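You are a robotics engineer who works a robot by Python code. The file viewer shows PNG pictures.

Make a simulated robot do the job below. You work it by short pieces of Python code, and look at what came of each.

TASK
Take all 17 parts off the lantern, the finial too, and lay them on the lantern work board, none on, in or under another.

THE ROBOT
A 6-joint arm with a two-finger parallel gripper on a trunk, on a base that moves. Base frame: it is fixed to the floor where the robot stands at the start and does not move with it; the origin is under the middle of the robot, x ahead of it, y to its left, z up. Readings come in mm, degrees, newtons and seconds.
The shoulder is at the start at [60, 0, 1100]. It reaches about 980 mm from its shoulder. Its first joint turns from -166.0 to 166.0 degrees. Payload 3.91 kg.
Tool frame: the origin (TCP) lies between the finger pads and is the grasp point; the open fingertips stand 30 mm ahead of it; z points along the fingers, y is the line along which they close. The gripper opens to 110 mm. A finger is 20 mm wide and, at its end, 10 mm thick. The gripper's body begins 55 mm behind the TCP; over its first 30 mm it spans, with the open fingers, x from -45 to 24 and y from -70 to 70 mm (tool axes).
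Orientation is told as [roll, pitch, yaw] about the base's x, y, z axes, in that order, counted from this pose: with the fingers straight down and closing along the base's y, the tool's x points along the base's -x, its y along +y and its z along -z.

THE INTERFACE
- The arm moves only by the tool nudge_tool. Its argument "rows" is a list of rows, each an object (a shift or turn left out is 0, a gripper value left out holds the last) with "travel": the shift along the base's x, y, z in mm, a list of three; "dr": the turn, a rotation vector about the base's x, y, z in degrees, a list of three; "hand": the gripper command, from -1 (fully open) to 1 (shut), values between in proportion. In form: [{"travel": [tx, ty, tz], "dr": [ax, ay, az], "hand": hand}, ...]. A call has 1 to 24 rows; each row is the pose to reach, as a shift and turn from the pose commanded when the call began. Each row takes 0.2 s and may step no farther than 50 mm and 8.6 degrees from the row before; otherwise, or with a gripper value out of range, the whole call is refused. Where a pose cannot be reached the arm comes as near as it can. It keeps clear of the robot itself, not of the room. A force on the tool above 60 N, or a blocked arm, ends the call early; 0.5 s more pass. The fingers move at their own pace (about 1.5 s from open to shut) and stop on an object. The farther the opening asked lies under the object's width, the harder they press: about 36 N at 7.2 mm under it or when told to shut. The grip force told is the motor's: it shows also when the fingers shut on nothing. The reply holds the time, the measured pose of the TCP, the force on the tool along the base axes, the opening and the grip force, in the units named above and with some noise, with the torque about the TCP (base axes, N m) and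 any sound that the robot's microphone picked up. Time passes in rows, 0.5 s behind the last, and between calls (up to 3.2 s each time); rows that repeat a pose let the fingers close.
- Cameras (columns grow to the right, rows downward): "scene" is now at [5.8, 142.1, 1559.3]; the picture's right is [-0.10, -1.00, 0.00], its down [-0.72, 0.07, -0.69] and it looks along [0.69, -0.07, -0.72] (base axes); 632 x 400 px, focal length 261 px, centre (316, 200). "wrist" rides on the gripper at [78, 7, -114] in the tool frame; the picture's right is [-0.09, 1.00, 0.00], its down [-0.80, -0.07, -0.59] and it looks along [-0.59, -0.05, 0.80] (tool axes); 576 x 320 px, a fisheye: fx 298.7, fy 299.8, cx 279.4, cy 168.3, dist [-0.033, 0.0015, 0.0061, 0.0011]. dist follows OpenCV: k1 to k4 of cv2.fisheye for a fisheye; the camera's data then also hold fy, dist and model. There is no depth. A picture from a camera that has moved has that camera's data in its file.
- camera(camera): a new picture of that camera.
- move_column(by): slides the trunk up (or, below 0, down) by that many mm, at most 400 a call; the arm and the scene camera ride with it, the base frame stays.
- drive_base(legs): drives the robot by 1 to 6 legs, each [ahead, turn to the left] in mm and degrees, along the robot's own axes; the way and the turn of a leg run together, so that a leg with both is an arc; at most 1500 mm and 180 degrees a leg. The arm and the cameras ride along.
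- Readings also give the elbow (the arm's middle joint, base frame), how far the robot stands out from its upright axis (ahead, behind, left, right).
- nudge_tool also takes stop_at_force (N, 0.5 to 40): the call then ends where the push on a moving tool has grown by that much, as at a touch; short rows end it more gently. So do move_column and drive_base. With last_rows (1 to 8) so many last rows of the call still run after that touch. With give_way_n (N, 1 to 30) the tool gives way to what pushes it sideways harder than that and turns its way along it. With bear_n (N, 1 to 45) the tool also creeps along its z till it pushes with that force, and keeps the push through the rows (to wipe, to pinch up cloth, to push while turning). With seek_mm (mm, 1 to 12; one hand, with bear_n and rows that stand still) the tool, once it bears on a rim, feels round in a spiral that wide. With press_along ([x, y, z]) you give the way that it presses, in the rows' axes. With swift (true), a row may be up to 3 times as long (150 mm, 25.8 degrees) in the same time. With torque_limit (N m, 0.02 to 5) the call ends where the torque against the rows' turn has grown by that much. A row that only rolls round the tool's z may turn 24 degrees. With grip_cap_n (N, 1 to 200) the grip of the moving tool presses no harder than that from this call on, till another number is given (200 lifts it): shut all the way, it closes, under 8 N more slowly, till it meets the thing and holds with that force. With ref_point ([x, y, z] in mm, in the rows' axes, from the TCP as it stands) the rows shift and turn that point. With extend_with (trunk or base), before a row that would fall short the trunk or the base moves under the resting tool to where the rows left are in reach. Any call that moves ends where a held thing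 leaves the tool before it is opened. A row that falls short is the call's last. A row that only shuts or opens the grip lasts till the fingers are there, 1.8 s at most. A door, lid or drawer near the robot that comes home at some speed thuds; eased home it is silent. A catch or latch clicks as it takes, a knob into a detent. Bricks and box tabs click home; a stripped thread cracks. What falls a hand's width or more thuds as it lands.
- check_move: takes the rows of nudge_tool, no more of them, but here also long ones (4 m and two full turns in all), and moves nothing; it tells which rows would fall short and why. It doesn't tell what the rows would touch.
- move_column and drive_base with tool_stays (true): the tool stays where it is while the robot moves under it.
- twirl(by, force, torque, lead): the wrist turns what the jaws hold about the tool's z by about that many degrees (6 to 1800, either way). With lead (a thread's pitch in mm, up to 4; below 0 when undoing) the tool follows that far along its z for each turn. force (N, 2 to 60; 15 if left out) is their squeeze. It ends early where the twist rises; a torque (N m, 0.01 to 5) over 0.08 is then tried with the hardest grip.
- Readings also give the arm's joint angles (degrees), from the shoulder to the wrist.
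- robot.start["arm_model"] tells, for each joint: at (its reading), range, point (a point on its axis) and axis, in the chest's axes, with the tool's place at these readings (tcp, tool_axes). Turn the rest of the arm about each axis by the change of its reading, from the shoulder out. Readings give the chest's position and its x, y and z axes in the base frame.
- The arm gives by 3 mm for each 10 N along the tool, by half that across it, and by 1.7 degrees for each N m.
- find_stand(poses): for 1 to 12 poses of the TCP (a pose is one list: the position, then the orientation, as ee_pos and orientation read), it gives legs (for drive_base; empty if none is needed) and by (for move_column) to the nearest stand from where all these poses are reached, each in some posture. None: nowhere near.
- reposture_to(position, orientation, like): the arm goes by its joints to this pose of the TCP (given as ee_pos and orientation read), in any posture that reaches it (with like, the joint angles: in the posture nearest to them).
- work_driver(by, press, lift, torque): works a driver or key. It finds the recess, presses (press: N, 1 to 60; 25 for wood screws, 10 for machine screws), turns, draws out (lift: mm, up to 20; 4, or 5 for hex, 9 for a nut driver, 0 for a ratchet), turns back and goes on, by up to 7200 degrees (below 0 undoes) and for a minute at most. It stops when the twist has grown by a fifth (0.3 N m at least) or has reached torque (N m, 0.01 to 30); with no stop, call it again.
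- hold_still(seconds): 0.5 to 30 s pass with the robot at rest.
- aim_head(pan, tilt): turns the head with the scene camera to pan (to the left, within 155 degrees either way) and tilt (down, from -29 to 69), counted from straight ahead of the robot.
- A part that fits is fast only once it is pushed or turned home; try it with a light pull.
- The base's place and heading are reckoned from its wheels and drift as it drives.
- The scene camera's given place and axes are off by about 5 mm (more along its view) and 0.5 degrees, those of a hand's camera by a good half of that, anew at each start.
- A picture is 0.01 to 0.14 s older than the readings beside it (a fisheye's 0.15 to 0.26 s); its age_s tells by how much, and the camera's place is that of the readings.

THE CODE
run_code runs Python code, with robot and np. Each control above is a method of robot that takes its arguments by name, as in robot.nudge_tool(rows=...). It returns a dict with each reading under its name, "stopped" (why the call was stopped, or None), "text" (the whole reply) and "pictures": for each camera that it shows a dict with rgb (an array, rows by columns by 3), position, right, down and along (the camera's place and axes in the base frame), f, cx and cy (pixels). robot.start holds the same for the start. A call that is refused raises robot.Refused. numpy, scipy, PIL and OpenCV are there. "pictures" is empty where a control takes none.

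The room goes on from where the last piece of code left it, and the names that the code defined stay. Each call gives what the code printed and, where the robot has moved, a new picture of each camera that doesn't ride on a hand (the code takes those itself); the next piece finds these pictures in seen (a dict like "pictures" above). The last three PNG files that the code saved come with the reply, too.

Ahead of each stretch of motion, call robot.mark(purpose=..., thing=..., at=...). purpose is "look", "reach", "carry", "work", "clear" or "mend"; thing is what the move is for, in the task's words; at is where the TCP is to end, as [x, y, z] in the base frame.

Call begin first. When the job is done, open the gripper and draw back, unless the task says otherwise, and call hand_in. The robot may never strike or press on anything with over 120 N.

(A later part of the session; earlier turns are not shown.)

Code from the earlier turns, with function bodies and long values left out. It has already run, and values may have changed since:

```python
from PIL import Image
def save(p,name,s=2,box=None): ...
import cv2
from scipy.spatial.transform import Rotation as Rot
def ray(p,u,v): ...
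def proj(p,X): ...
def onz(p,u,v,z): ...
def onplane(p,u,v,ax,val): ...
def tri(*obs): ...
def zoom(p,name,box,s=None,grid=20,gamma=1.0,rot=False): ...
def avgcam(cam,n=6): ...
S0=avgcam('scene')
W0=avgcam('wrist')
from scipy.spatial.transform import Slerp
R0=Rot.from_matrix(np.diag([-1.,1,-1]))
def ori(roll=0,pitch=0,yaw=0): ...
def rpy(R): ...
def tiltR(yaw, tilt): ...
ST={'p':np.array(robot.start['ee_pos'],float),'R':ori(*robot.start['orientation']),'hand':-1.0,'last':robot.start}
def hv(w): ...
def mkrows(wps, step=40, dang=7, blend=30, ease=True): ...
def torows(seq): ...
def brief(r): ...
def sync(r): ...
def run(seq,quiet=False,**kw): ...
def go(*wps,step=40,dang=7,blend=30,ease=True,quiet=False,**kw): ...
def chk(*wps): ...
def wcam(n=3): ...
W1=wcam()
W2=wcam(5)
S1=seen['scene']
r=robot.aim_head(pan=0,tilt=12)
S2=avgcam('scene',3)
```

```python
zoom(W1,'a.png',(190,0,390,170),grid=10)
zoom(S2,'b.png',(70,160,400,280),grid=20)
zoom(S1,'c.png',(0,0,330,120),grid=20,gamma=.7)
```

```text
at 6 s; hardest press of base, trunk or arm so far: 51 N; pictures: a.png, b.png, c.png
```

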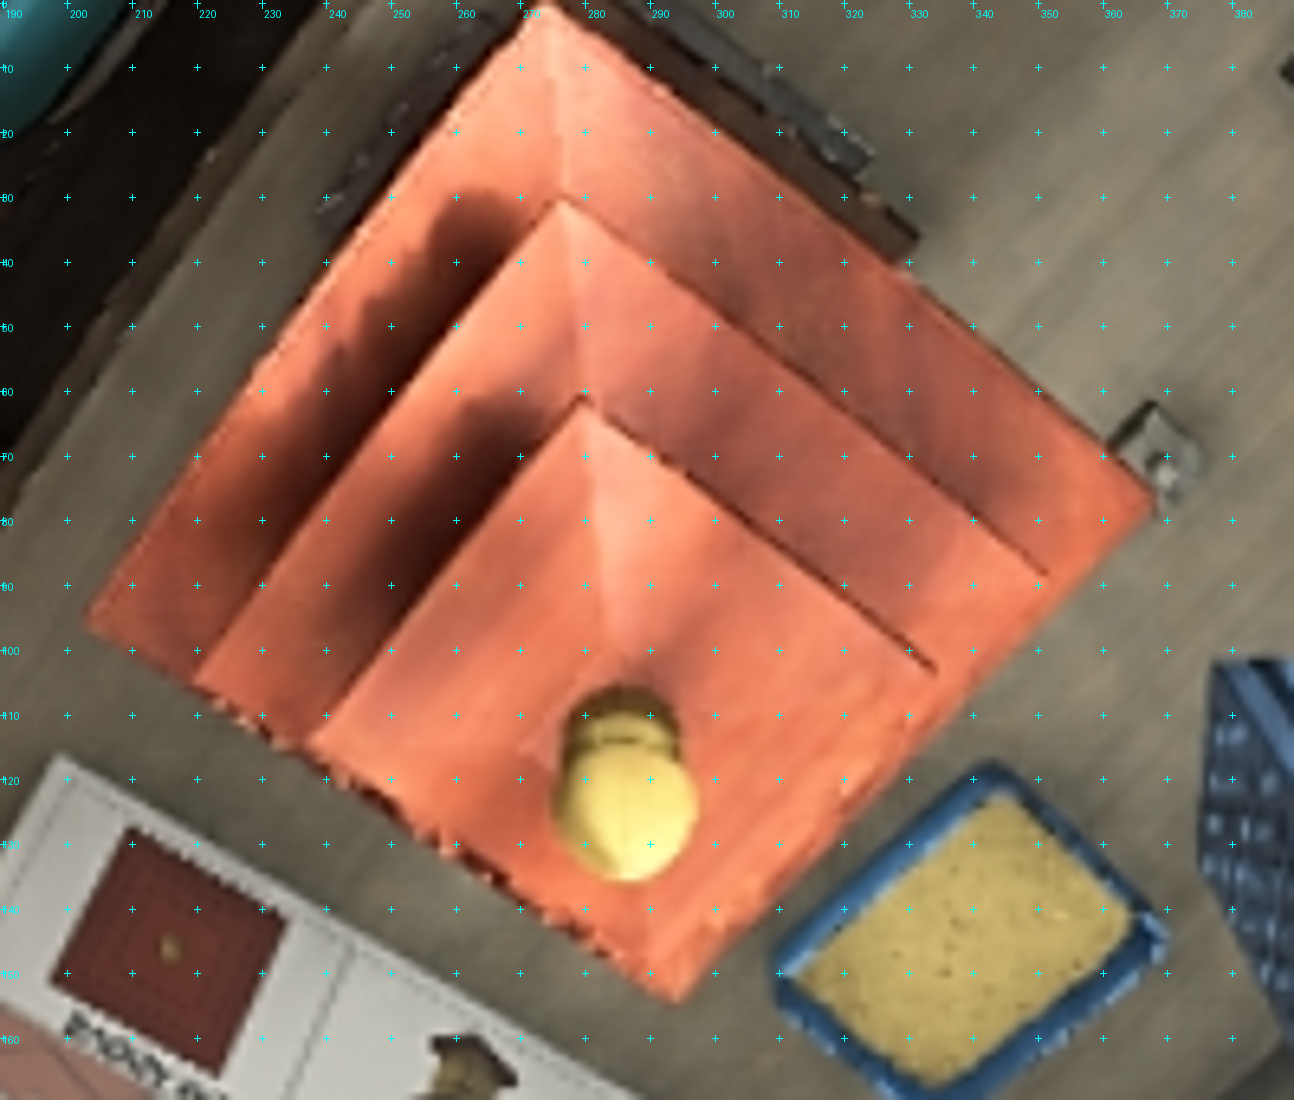

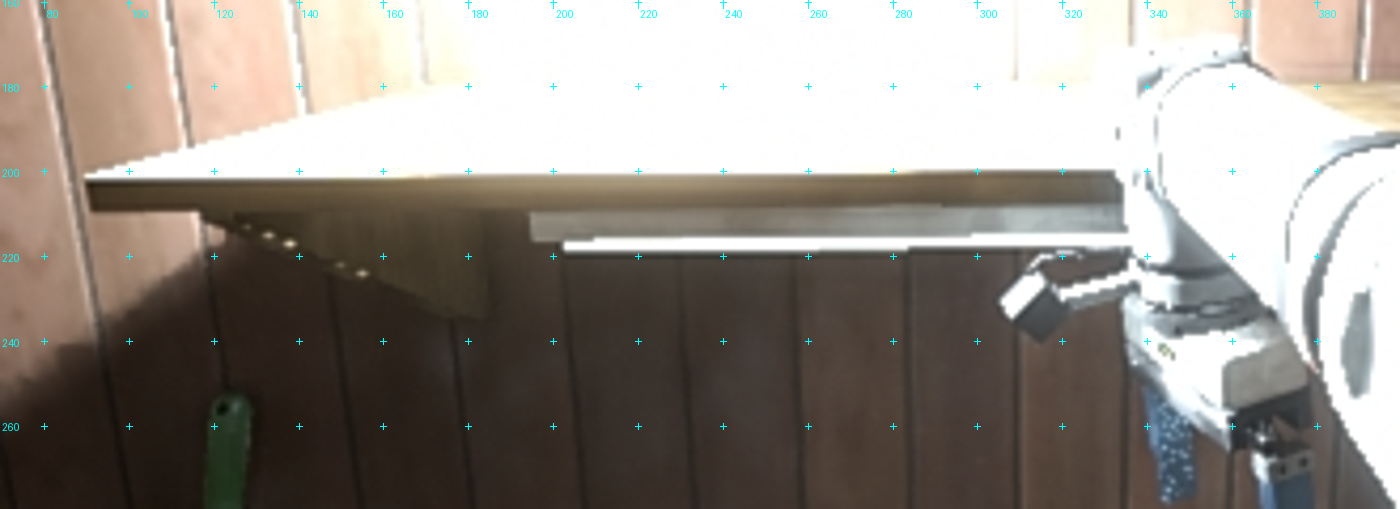

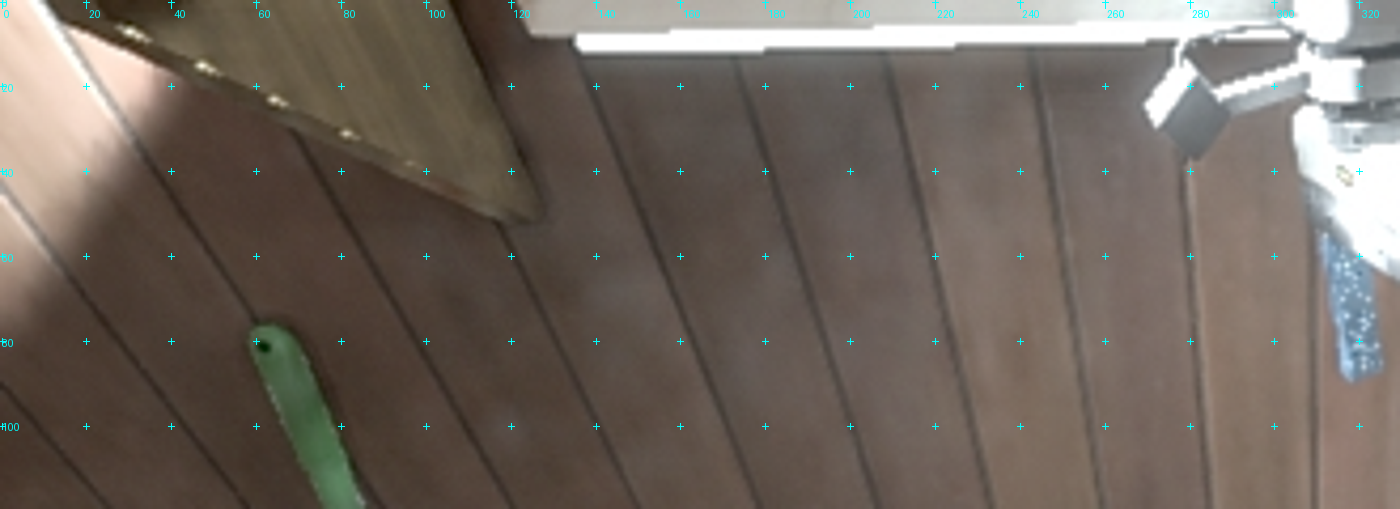

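```python
print(tri((S2,202.5,218),(S1,136,11)),tri((S2,194.5,216),(S1,124.5,7.5)),tri((S2,122,256),(S1,61.5,81)))
for x in (560,590,620): print(onplane(S2,90,201,0,x).round(),onplane(S2,90,209,0,x).round(),onplane(S2,202.5,219,0,x+30).round())
zoom(S2,'a.png',(285,315,395,400),grid=10)
zoom(W2,'b.png',(170,0,430,120),grid=10)
zoom(W1,'c.png',(340,0,560,130),grid=10)
```

```text
(array([ 547.9,  387.8, 1464.9]), [0.8, 0.8]) (array([ 542.7,  401.3, 1470.7]), [1.2, 1.2]) (array([ 807.1,  776.1, 1264.4]), [1.1, 1.1])
[ 560.  630. 1499.] [ 560.  633. 1482.] [ 590.  408. 1451.]
[ 590.  657. 1493.] [ 590.  660. 1474.] [ 620.  421. 1442.]
[ 620.  683. 1486.] [ 620.  687. 1467.] [ 650.  435. 1433.]
at 6 s; hardest press of base, trunk or arm so far: 51 N; pictures: a.png, b.png, c.png
```

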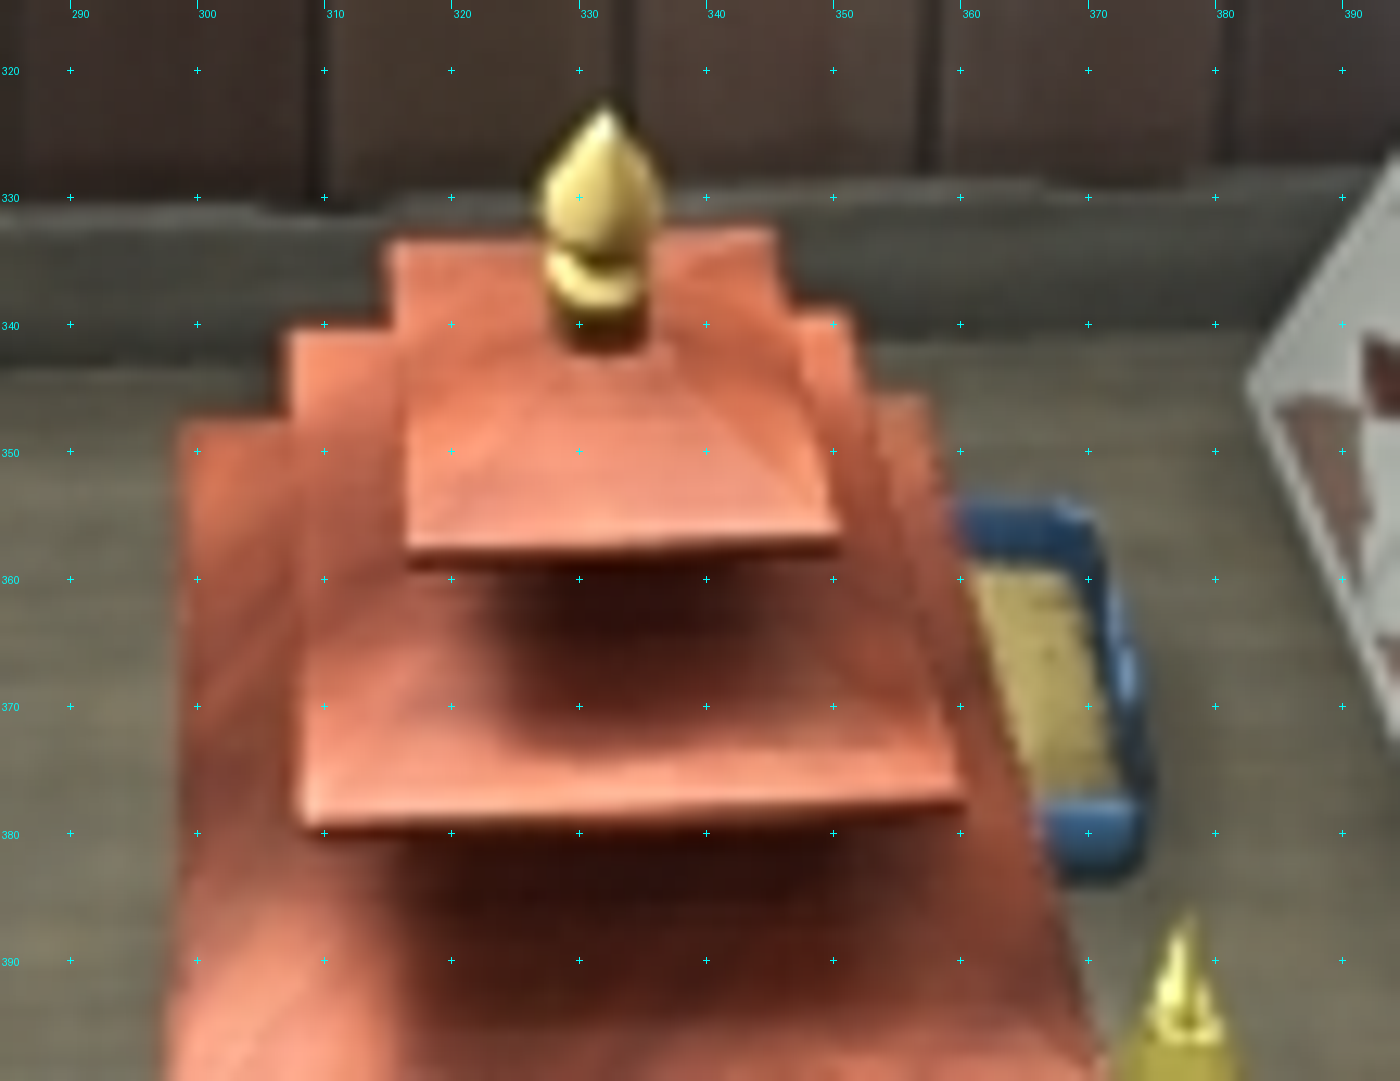

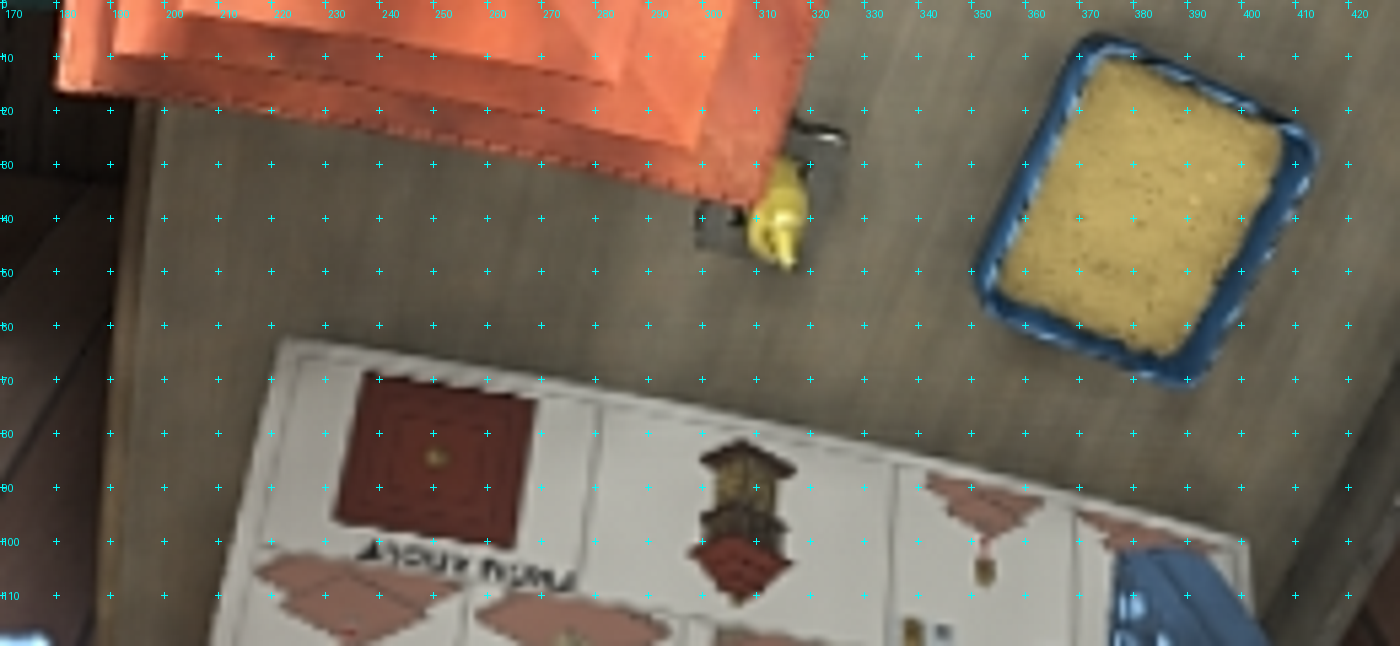

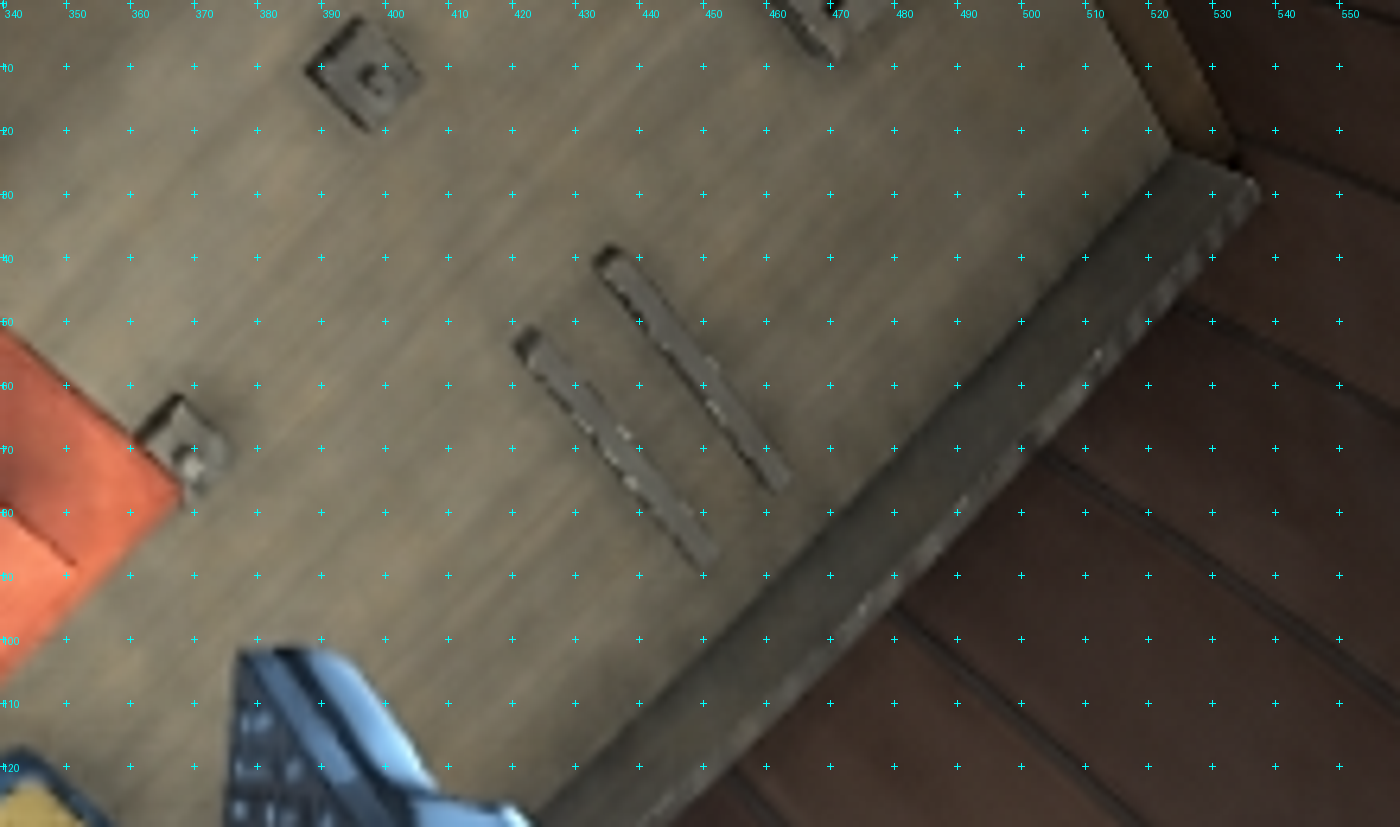

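```python
from scipy.optimize import least_squares
PICS={'S0':S0,'S2':S2,'W0':W0,'W1':W1,'W2':W2}
LOOSE={'W2'}
OBS={
'S0':{'r1FL':(279.4,198.6),'r1FR':(341,192.5),'r1BL':(276.4,160),'r1BR':(330.3,155.4),'r2FL':(286.5,179.8),'r2FR':(331.5,175.7),'r2BL':(283.5,152.5),'r2BR':(324.5,149.2),'r3FL':(292.6,163.1),'r3FR':(323.3,160.3),'r3BL':(290.6,145),'r3BR':(319.1,142.7),'tip':(306,132.9),'baFL':(288.7,254.5),'baFR':(333.3,249),'deFL':(287.3,220),'deFR':(332.9,215.4),'peg1':(246,208.7),'railL':(241.7,189),'railR':(253.3,188),'bBL':(183,170.5),'bFL':(147.5,287.3),'hole':(215.5,233.8),'hole3':(201.6,235.3),'hole2':(187,236.8),'csq':(389,214.3),'cBR':(388,239),'cBL':(353.3,159.7)},
'S2':{'r3FL':(316.4,357.4),'r3FR':(350.5,356.2),'r3BL':(314.9,333.4),'r3BR':(345.3,332.5),'r2FL':(308.1,379.2),'r2FR':(360.3,377.1),'r2BL':(307,340.5),'r2BR':(351.3,338.9),'r1BL':(298.6,347.7),'r1BR':(357.4,345.5),'tip':(332,322.4),'cBL':(382.4,344.6)},
'W1':{'r1FL':(274.2,-.3),'r1FR':(202.6,95.6),'r1BL':(368.2,76.3),'r2FL':(276.2,30.1),'r2FR':(219.3,104.9),'r2BL':(351.6,88.7),'r3FL':(279.5,61.3),'r3FR':(236.6,114.3),'r3BL':(334,103.5),'baBL':(331.7,36.3),'cBR':(198.8,115.7),'csq':(215.8,145.9),'peg1':(399.3,12.3),'peg2':(369.7,73),'railL':(436,40),'railR':(423.5,53),'bBL':(523.5,22.5)},
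'W0':{'r1FL':(199.5,139),'r1FR':(124.5,149),'r2FL':(184.5,164.5),'r3FL':(173,189),'baFL':(222.5,85),'baBL':(234,135.5),'baFR':(169,94),'deFL':(205.5,121),'deBL':(220,171),'deFR':(149.5,129.5),'peg1':(290,152.5),'peg2':(241,171),'railL':(302,182),'railR':(286.5,183),'bFL':(391.5,50.5),'hole':(324.4,115.5),'hole3':(342.4,113.6),'hole2':(360,112.3),'csq':(111.3,143.3),'cBR':(113.7,113.5)},
'W2':{'r1BR':(309.7,37.9),'r1FR':(180.1,16.6),'r2BR':(298.6,27),'r2FR':(190.7,9.2),'r3BR':(284.3,15.1),'cBR':(221.9,62.3),'csq':(250.5,84.4),'cBL':(401.1,100)}}
SQ={'r1':[70,1135],'r2':[52,1172],'r3':[35,1203],'ba':[65,897],'de':[58,1045]}
def corr(p,c,e=None):
    M=np.c_[p['right'],p['down'],p['along']]
    q=dict(p); M2=M@Rot.from_rotvec(np.radians(c[:3])).as_matrix(); pos=p['position']+M@c[3:6]
    if e is not None: M2=Rot.from_rotvec(np.radians(e[:3])).as_matrix()@M2; pos=pos+e[3:]
    q['right'],q['down'],q['along']=M2.T; q['position']=pos; return q
def BA(verbose=True):
    global CW,CS,LC,LY,FREE,SQF
    names=sorted({k for o in OBS.values() for k in o if k[:2] not in SQ and k!='tip'})
    init={}
    for n in names:
        init[n]=tri(*[(PICS[k],*o[n]) for k,o in OBS.items() if n in o])[0]
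    pk=list(OBS); sq=list(SQ)
    x0=np.r_[np.zeros(12),495,113,0,1253,np.ravel([SQ[s] for s in sq]),np.zeros(6*len(pk)),np.ravel([init[n] for n in names])]
    o1=16+2*len(sq);o2=o1+6*len(pk)
    def P3(x,n):
        if n=='tip': return np.array([x[12],x[13],x[15]])
        if n[:2] in SQ:
            i=sq.index(n[:2]);h,z=x[16+2*i:18+2*i];a=np.radians(x[14])
            lx=-h if n[2]=='F' else h; ly=h if n[3]=='L' else -h
            return np.array([x[12]+lx*np.cos(a)-ly*np.sin(a),x[13]+lx*np.sin(a)+ly*np.cos(a),z])
        i=names.index(n);return x[o2+3*i:o2+3*i+3]
    def res(x,show=False):
        out=[x[:3]/.3,x[3:6]/3,x[6:9]/.5,x[9:12]/np.array([4,4,7])]
        for j,k in enumerate(pk):
            e=x[o1+6*j:o1+6*j+6]; f=6 if k in LOOSE else 1
            out+= [e[:3]/(.08*f),e[3:]/(.5*f)]
            q=corr(PICS[k],x[:6] if k[0]=='W' else x[6:12],e)
            d=proj(q,[P3(x,n) for n in OBS[k]])-np.array(list(OBS[k].values()))
            if show: print(k,'rms',d.std().round(2),'e',e.round(2),{n:v.round(1).tolist() for n,v in zip(OBS[k],d) if np.abs(v).max()>1})
            out.append(d.ravel()/.5)
        return np.concatenate(out)
    s=least_squares(res,x0,loss='soft_l1');x=s.x
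    sd=np.sqrt(np.diag(np.linalg.inv(s.jac.T@s.jac)))
    CW=x[:6];CS=x[6:12];LC=x[12:14];LY=x[14];FREE={n:P3(x,n) for n in names};SQF={n:x[16+2*i:18+2*i] for i,n in enumerate(sq)}
    if verbose:
        res(x,True);print('CW',CW.round(2),sd[:6].round(2),'CS',CS.round(2));print('centre,yaw,tip',x[12:16].round(1),sd[12:16].round(1));print({k:v.round(1).tolist() for k,v in SQF.items()});print({k:v.round(1).tolist() for k,v in FREE.items()})
BA()
def cw(p): return corr(p,CW)
def cs(p): return corr(p,CS)
```

```text
S0 rms 0.24 e [-0.01 -0.01 -0.01  0.02 -0.09  0.05] {'deFR': [-0.1, -1.1]}
S2 rms 0.18 e [-0.    0.01  0.    0.02  0.04 -0.07] {}
W1 rms 0.33 e [-0.03  0.01 -0.05  0.01 -0.07 -0.  ] {'r1FL': [-1.0, -0.0]}
W0 rms 0.39 e [ 0.04 -0.    0.06 -0.05  0.11 -0.01] {'r1FR': [-0.7, 1.4], 'deFL': [-0.1, -1.1]}
W2 rms 0.27 e [-0.01  0.03 -0.08 -0.33  0.38  1.54] {}
CW [-0.27  0.18  0.06  3.29  0.5  -0.65] [0.14 0.16 0.18 3.46 1.95 2.14] CS [-0.02  0.43 -0.03  4.09  0.6   4.24]
centre,yaw,tip [ 517.5  106.     2.3 1238. ] [3.8 1.9 0.2 4. ]
{'r1': [74.2, 1112.8], 'r2': [53.2, 1150.8], 'r3': [35.3, 1184.3], 'ba': [69.6, 860.1], 'de': [61.2, 1019.2]}
{'bBL': [892.7, 594.2, 854.6], 'bFL': [391.3, 580.6, 837.0], 'cBL': [897.5, -122.1, 854.8], 'cBR': [478.7, -151.6, 850.2], 'csq': [549.0, -168.4, 890.4], 'hole': [549.4, 409.0, 857.7], 'hole2': [546.7, 499.7, 856.4], 'hole3': [548.5, 454.4, 855.6], 'peg1': [646.4, 317.4, 864.7], 'peg2': [701.7, 177.3, 856.3], 'railL': [752.5, 344.0, 860.5], 'railR': [754.9, 300.3, 858.5]}
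at 6 s; hardest press of base, trunk or arm so far: 51 N; pictures: none, as the robot has not moved
```

```python
def toolcam(p,r):
    # camera of picture p in the tool frame of reading r
    R=ori(*r['orientation']).inv();q=dict(p)
    q['position']=R.apply(p['position']-np.array(r['ee_pos']))
    for k in('right','down','along'): q[k]=R.apply(p[k])
    return q
rs=[robot.camera(camera='wrist') for i in range(12)]
print(rs[0].keys())
TC=[toolcam(r['pictures']['wrist'],r if 'ee_pos' in r else ST['last']) for r in rs]
WT=dict(TC[0])
for k in('position','right','down','along'): WT[k]=np.mean([t[k] for t in TC],0); print(k,WT[k].round(4),np.std([t[k] for t in TC],0).round(4))
print(proj(WT,[[10,55,30],[-10,55,30],[10,65,30],[10,-55,30],[-10,-55,30],[10,-65,30]]).round(1))
zoom(W2,'a.png',(140,105,200,175),grid=10,s=14);zoom(W2,'b.png',(365,90,425,160),grid=10,s=14)
im=Image.new('RGB',(1680,980));im.paste(Image.open('a.png'),(0,0));im.paste(Image.open('b.png'),(840,0));im.save('a.png')
zoom(W0,'c.png',(140,105,200,175),grid=10,s=14);zoom(W0,'b.png',(365,90,425,160),grid=10,s=14)
im=Image.new('RGB',(1680,980));im.paste(Image.open('c.png'),(0,0));im.paste(Image.open('b.png'),(840,0));im.save('b.png')
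import os;os.remove('c.png')
```

```text
dict_keys(['stopped', 'text', 'taken', 'pictures'])
position [  74.7012    4.7687 -114.3131] [0. 0. 0.]
right [-0.0903  0.996   0.0038] [0. 0. 0.]
down [-0.8026 -0.0705 -0.5924] [0. 0. 0.]
along [-0.5897 -0.0565  0.8057] [0. 0. 0.]
[[383.4  99.7]
 [380.7 131.5]
 [400.1  99.3]
 [183.8 115.3]
 [192.  145.6]
 [167.8 117.5]]
at 6 s; hardest press of base, trunk or arm so far: 51 N; pictures: a.png, b.png
```

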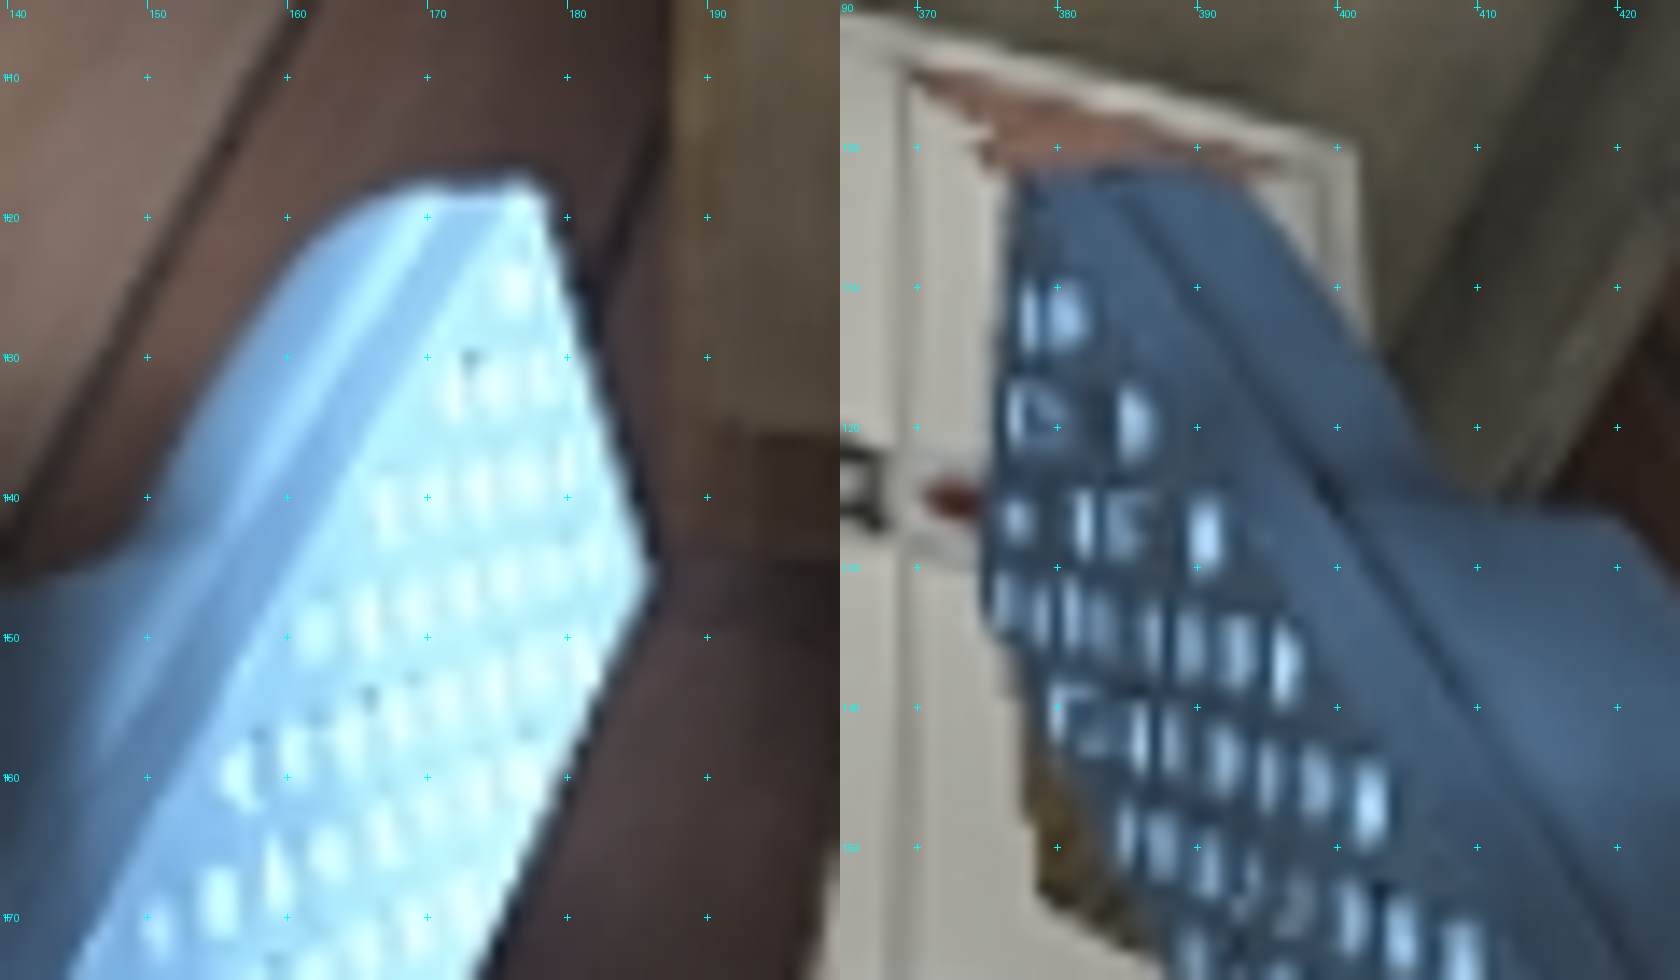

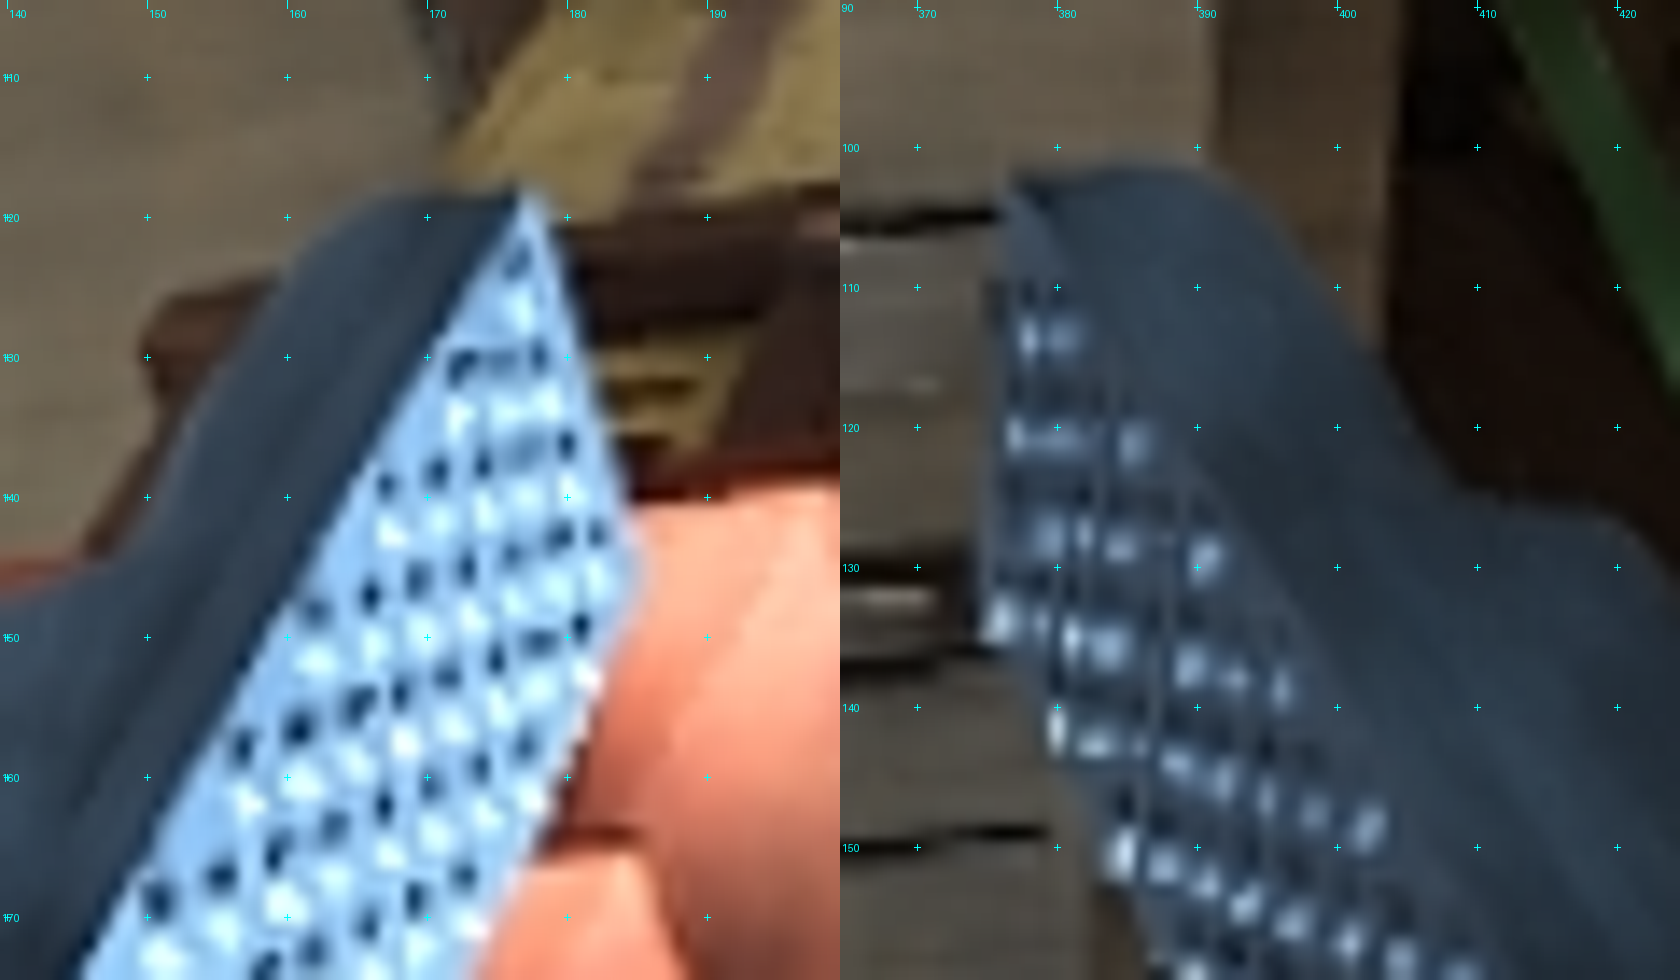

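```python
WT['position']=np.array([78.,7,-114])
FT3=[[10,55,30],[-10,55,30],[10,-55,30],[-10,-55,30]];FT2=np.array([[376.2,101.6],[374.3,134],[177.8,117.6],[185.6,145.5]])
print(proj(WT,FT3)-FT2)
LEVEL=[['bBL','bFL','cBL','cBR'],['hole','hole2','hole3']]
def BA(verbose=True):
    global CW,CS,LC,LY,FREE,SQF,PE
    names=sorted({k for o in OBS.values() for k in o if k[:2] not in SQ and k!='tip'})
    init={n:tri(*[(PICS[k],*o[n]) for k,o in OBS.items() if n in o])[0] for n in names}
    pk=list(OBS); sq=list(SQ)
    x0=np.r_[np.zeros(12),510,108,0,1243,np.ravel([SQ[s] for s in sq]),np.zeros(6*len(pk)),np.ravel([init[n] for n in names])]
    o1=16+2*len(sq);o2=o1+6*len(pk)
    def P3(x,n):
        if n=='tip': return np.array([x[12],x[13],x[15]])
        if n[:2] in SQ:
            i=sq.index(n[:2]);h,z=x[16+2*i:18+2*i];a=np.radians(x[14])
            lx=-h if n[2]=='F' else h; ly=h if n[3]=='L' else -h
            return np.array([x[12]+lx*np.cos(a)-ly*np.sin(a),x[13]+lx*np.sin(a)+ly*np.cos(a),z])
        i=names.index(n);return x[o2+3*i:o2+3*i+3]
    def res(x,show=False):
        out=[x[:3]/.3,x[3:6]/3,x[6:9]/.5,x[9:12]/np.array([4,4,7])]
        d=proj(corr(WT,x[:6]),FT3)-FT2; out.append(d.ravel()/2.0)
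        if show: print('fingers',d.round(1).tolist())
        for g in LEVEL:
            z=np.array([P3(x,n)[2] for n in g]);out.append((z-z.mean())/1.)
        for j,k in enumerate(pk):
            e=x[o1+6*j:o1+6*j+6]; f=6 if k in LOOSE else 1
            out+= [e[:3]/(.1*f),e[3:]/(.7*f)]
            q=corr(PICS[k],x[:6] if k[0]=='W' else x[6:12],e)
            d=proj(q,[P3(x,n) for n in OBS[k]])-np.array(list(OBS[k].values()))
            if show: print(k,'rms',d.std().round(2),'e',e.round(2),{n:v.round(1).tolist() for n,v in zip(OBS[k],d) if np.abs(v).max()>1})
            out.append(d.ravel()/.5)
        return np.concatenate(out)
    s=least_squares(res,x0,loss='soft_l1');x=s.x
    sd=np.sqrt(np.diag(np.linalg.inv(s.jac.T@s.jac)))
    CW=x[:6];CS=x[6:12];LC=x[12:14];LY=x[14];FREE={n:P3(x,n) for n in names};SQF={n:x[16+2*i:18+2*i] for i,n in enumerate(sq)};PE={k:x[o1+6*j:o1+6*j+6] for j,k in enumerate(pk)}
    if verbose:
        res(x,True);print('CW',CW.round(2),sd[:6].round(2),'CS',CS.round(2));print('centre,yaw,tip',x[12:16].round(1),sd[12:16].round(1));print({k:v.round(1).tolist() for k,v in SQF.items()});print({k:v.round(1).tolist() for k,v in FREE.items()})
BA()
for v in (322.4,330,334,338,342): print(v,onplane(cs(S2),331.7,v,0,LC[0]).round(1))
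print(tri((cs(S2),202.5,218),(cs(S1),136,11)))
print(seen['scene']['position'],ST['last']['chest position'],ST['last']['robot x, y, heading'])
```

```text
[[3.1628669  3.90668465]
 [2.48151243 2.95926297]
 [3.6131616  3.63222635]
 [4.19932182 5.40834685]]
fingers [[-0.4, 0.1], [-0.9, -0.7], [0.1, 0.4], [0.8, 2.2]]
S0 rms 0.26 e [ 0.02 -0.01 -0.01  0.08 -0.08  0.14] {'deFR': [-0.1, -1.0]}
S2 rms 0.19 e [-0.02  0.01 -0.02  0.05 -0.02 -0.14] {}
W1 rms 0.34 e [-0.03 -0.01 -0.08  0.15  0.08 -0.01] {'r1FL': [-1.0, -0.1]}
W0 rms 0.4 e [ 0.04  0.02  0.07 -0.29  0.02 -0.04] {'r1FR': [-0.8, 1.4], 'deFL': [-0.1, -1.2]}
W2 rms 0.27 e [-0.01 -0.05 -0.07 -0.29  0.37  2.  ] {}
CW [-0.22  0.16  0.07  1.58  1.34  0.16] [0.14 0.15 0.17 0.78 0.75 1.43] CS [-0.13  0.48  0.04  4.97 -0.9   4.67]
centre,yaw,tip [ 516.6  104.7    2.2 1238.9] [1.5 1.3 0.2 2.5]
{'r1': [74.0, 1113.7], 'r2': [53.1, 1151.7], 'r3': [35.2, 1185.2], 'ba': [69.4, 861.2], 'de': [61.0, 1020.2]}
{'bBL': [895.6, 594.6, 850.7], 'bFL': [386.8, 572.8, 850.4], 'cBL': [900.0, -125.3, 850.7], 'cBR': [477.9, -152.6, 850.6], 'csq': [548.2, -169.5, 890.7], 'hole': [547.8, 406.6, 859.9], 'hole2': [544.5, 496.6, 859.9], 'hole3': [545.8, 451.3, 859.9], 'peg1': [645.5, 315.6, 865.3], 'peg2': [700.9, 175.5, 856.5], 'railL': [751.6, 342.0, 860.8], 'railR': [754.0, 298.3, 858.9]}
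322.4 [ 516.6  105.7 1239.8]
330 [ 516.6  105.5 1221. ]
334 [ 516.6  105.4 1211.1]
338 [ 516.6  105.2 1201. ]
342 [ 516.6  105.1 1190.9]
(array([ 594.8,  396.5, 1451.8]), [0.4, 0.4])
[  15.6  149.1 1614.9] [-3.6, 1.6, 1098.5] [-1.6, -1.8, -0.0]
at 6 s; hardest press of base, trunk or arm so far: 51 N; pictures: none, as the robot has not moved
```

```python
def ortho(p,z,xr=(340,940),yr=(-400,640),s=1.4,name=None,grid=50,gamma=.8,marks=None):
    from PIL import ImageDraw
    ys=np.arange(yr[1],yr[0],-1/s);xs=np.arange(xr[1],xr[0],-1/s)
    Y,X=np.meshgrid(ys,xs);uv=proj(p,np.c_[X.ravel(),Y.ravel(),np.full(X.size,z)]).astype(np.float32)
    a=cv2.remap(p['rgb'],uv[:,0].reshape(X.shape),uv[:,1].reshape(X.shape),cv2.INTER_CUBIC)
    a=(255*(a/255.)**gamma).astype(np.uint8)
    im=Image.fromarray(a);d=ImageDraw.Draw(im)
    f=lambda x,y:((yr[1]-y)*s,(xr[1]-x)*s)
    if grid:
        for x in range(int(-(-xr[0]//grid)*grid),int(xr[1]),grid):
            d.text((2,f(x,0)[1]-5),str(x),fill=(0,255,255))
            for y in range(int(-(-yr[0]//grid)*grid),int(yr[1]),grid):
                u,v=f(x,y);d.line([(u-3,v),(u+3,v)],fill=(0,255,255));d.line([(u,v-3),(u,v+3)],fill=(0,255,255))
        for y in range(int(-(-yr[0]//grid)*grid),int(yr[1]),grid): d.text((f(0,y)[0]-8,2),str(y),fill=(0,255,255))
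    for m in marks or []: d.line([f(*q[:2]) for q in list(m)+[m[0]]],fill=(0,255,0))
    if name: im.save(name)
    return im
ortho(cs(S0),851,name='a.png');ortho(cw(W1),851,name='b.png');ortho(cw(W0),851,name='c.png')
AM=robot.start['arm_model']
def fk(q,chest=(0,0,1100)):
    pts=np.array(AM['point'],float);ax=np.array(AM['axis'],float);tcp=np.array(AM['tcp'],float);TA=np.array(AM['tool_axes'],float).T
    for i in range(7):
        if not ax[i].any(): continue
        R=Rot.from_rotvec(np.radians(q[i]-AM['at'][i])*ax[i]/np.linalg.norm(ax[i]))
        pts[i+1:]=R.apply(pts[i+1:]-pts[i])+pts[i] if i<6 else pts[i+1:];tcp=R.apply(tcp-pts[i])+pts[i];TA=R.as_matrix()@TA
        if i<6: ax[i+1:]=R.apply(ax[i+1:])
    return pts+chest,tcp+chest,TA
print(fk(ST['last']['joint angles'])[:2])
```

```text
(array([[ 6.00000000e+01,  0.00000000e+00,  9.40200000e+02],
       [ 5.99403857e+01, -7.51788701e-02,  1.10020000e+03],
       [ 8.88679120e+01,  4.29999415e+00,  1.21648287e+03],
       [ 1.92652553e+02,  1.97750219e+01,  1.47882195e+03],
       [ 3.08005995e+02,  3.70022119e+01,  1.52159656e+03],
       [ 5.56682714e+02,  7.41976653e+01,  1.53210977e+03],
       [ 5.58123236e+02,  6.43292013e+01,  1.46282386e+03]]), array([ 560.90616854,   45.30016761, 1329.20068925]))
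at 6 s; hardest press of base, trunk or arm so far: 51 N; pictures: a.png, b.png, c.png
```

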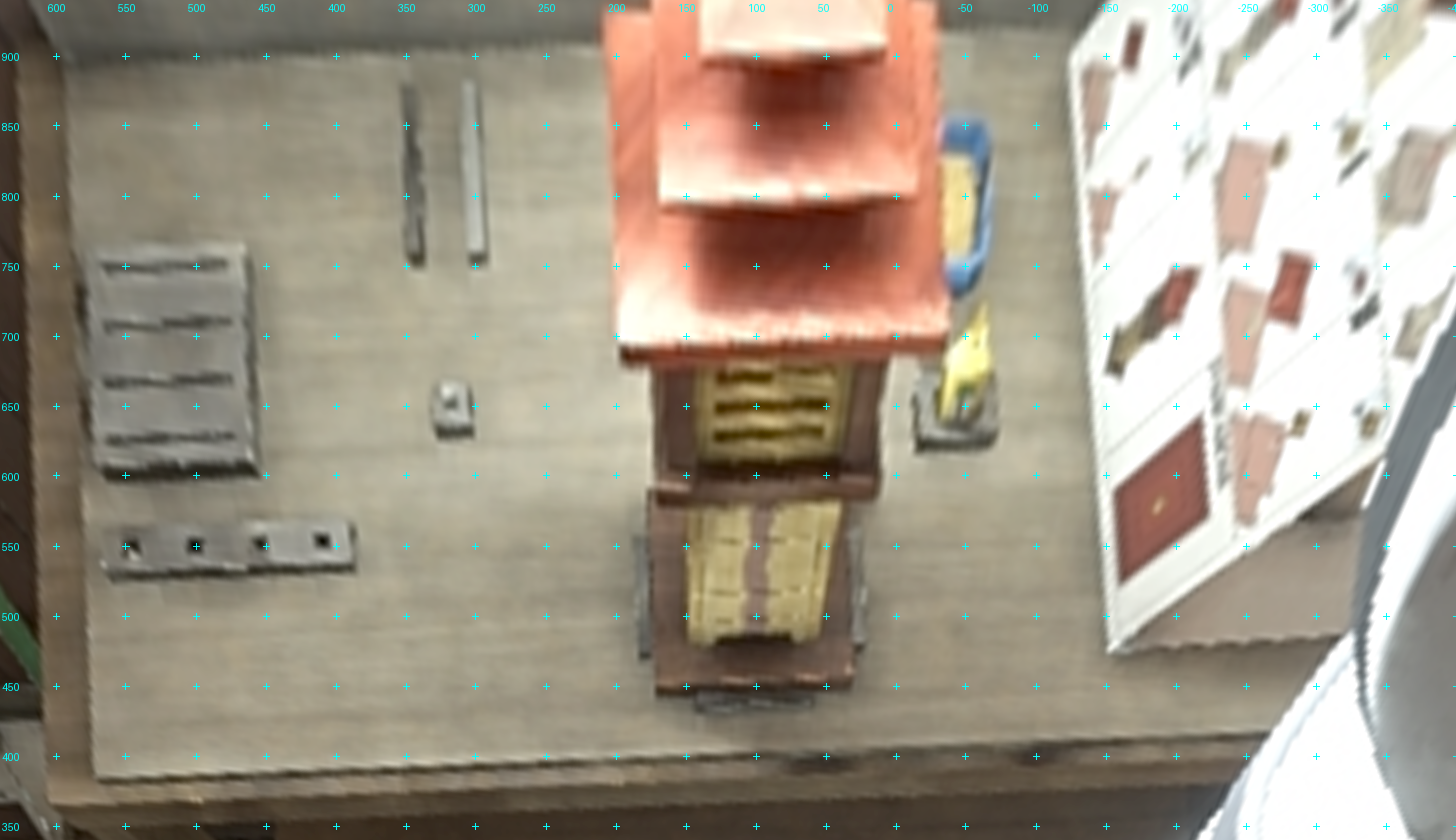

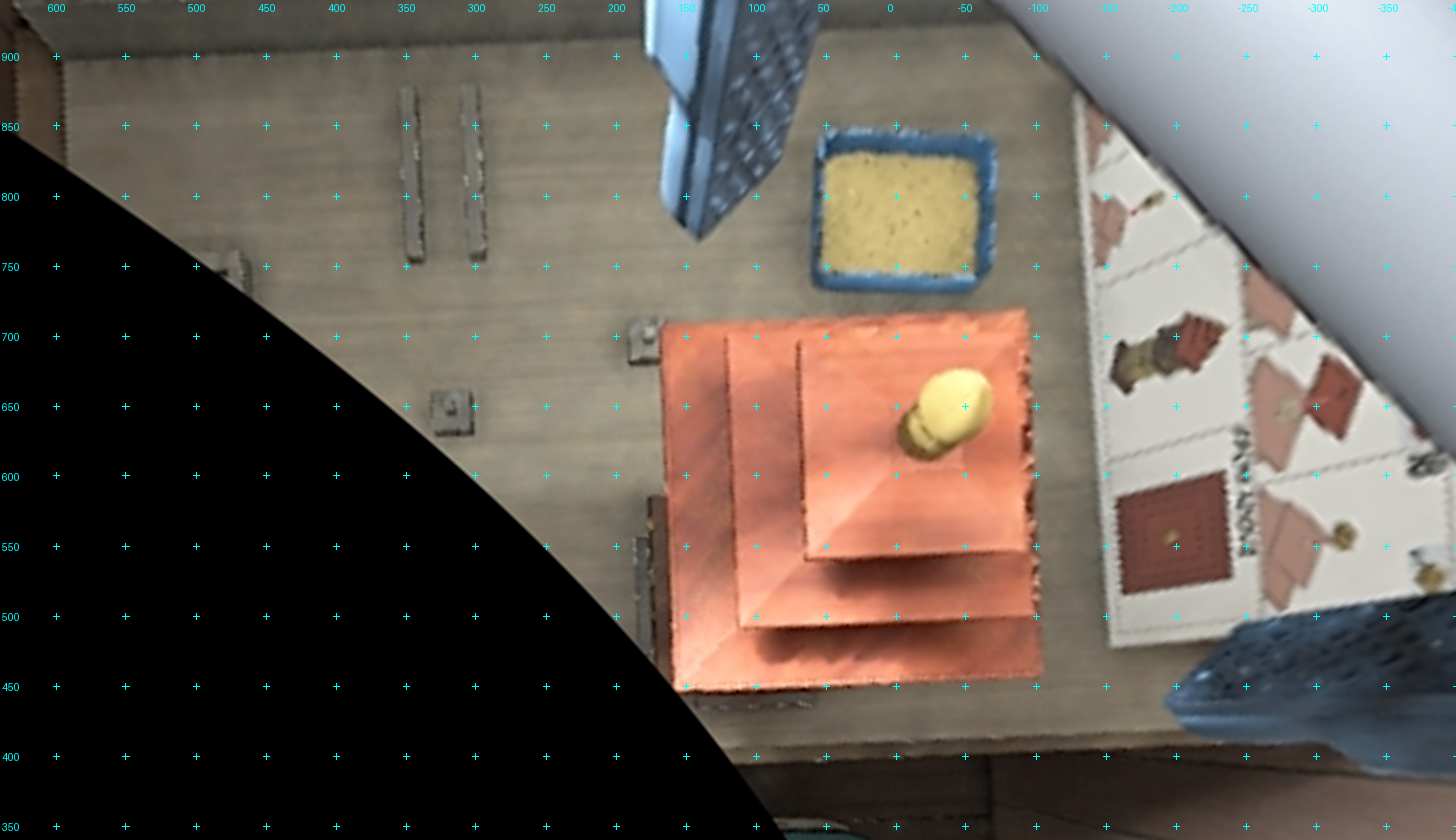

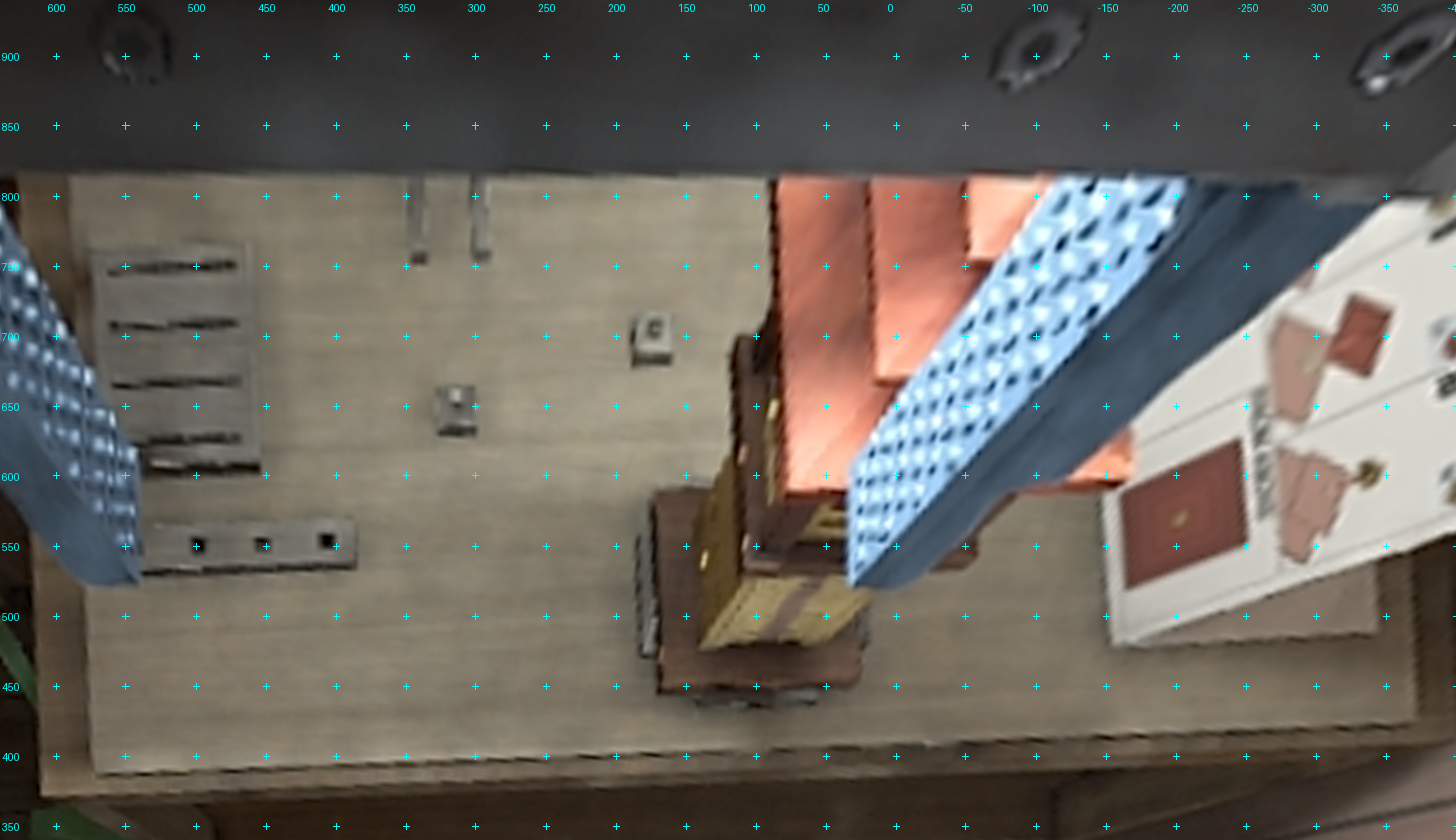

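```python
sync(ST['last'])
YW=2.2
robot.mark(purpose='reach',thing='finial',at=[516.6,104.7,1228])
go(([520,55,1315],tiltR(-55,5)),([514,104.7,1285],tiltR(YW,0),hv(50)),blend=20)
r=robot.aim_head(pan=-5.6,tilt=46.4);brief(r);print(r['chest position'])
W3=wcam();S3=avgcam('scene',3)
zoom(W3,'a.png',(130,0,440,210),grid=10)
zoom(S3,'b.png',(240,20,400,220),grid=10)
print(proj(cw(W3),[[*LC,1239],[*LC,1221],[*LC,1195]]))
```

```text
t=8.7 pos=[520.2, 102.1, 1284.7] ori=[-0.2, 0.3, 2.3] F=[0.6, -0.3, -0.5] T=[0.01, -0.05, 0.04] w=50.0 gf=0.0 stopped=None | [-12.6, 9.0, 0.0, 86.8, -0.1, 84.6, 10.3] joints allow a turn about the tool's z of: [160.0, -180.0] the wrist leant on something, up to 22 N hardest press of base, trunk or arm so far: 51 N stops so far: 1
t=10.1 pos=[520.2, 102.0, 1284.7] ori=[-0.2, 0.3, 2.3] F=[-0.3, 0.1, 0.1] T=[0.0, -0.04, 0.0] w=50.0 gf=0.1 stopped=None | [-12.6, 9.0, 0.0, 86.8, -0.1, 84.5, 10.3] hardest press of base, trunk or arm so far: 51 N stops so far: 1
[0.3, 0.9, 1099.4]
[[282.27746054 111.77293494]
 [282.0758599   99.72429502]
 [281.83383395  85.60830795]]
at 10 s; hardest press of base, trunk or arm so far: 51 N; pictures: scene, a.png, b.png
```

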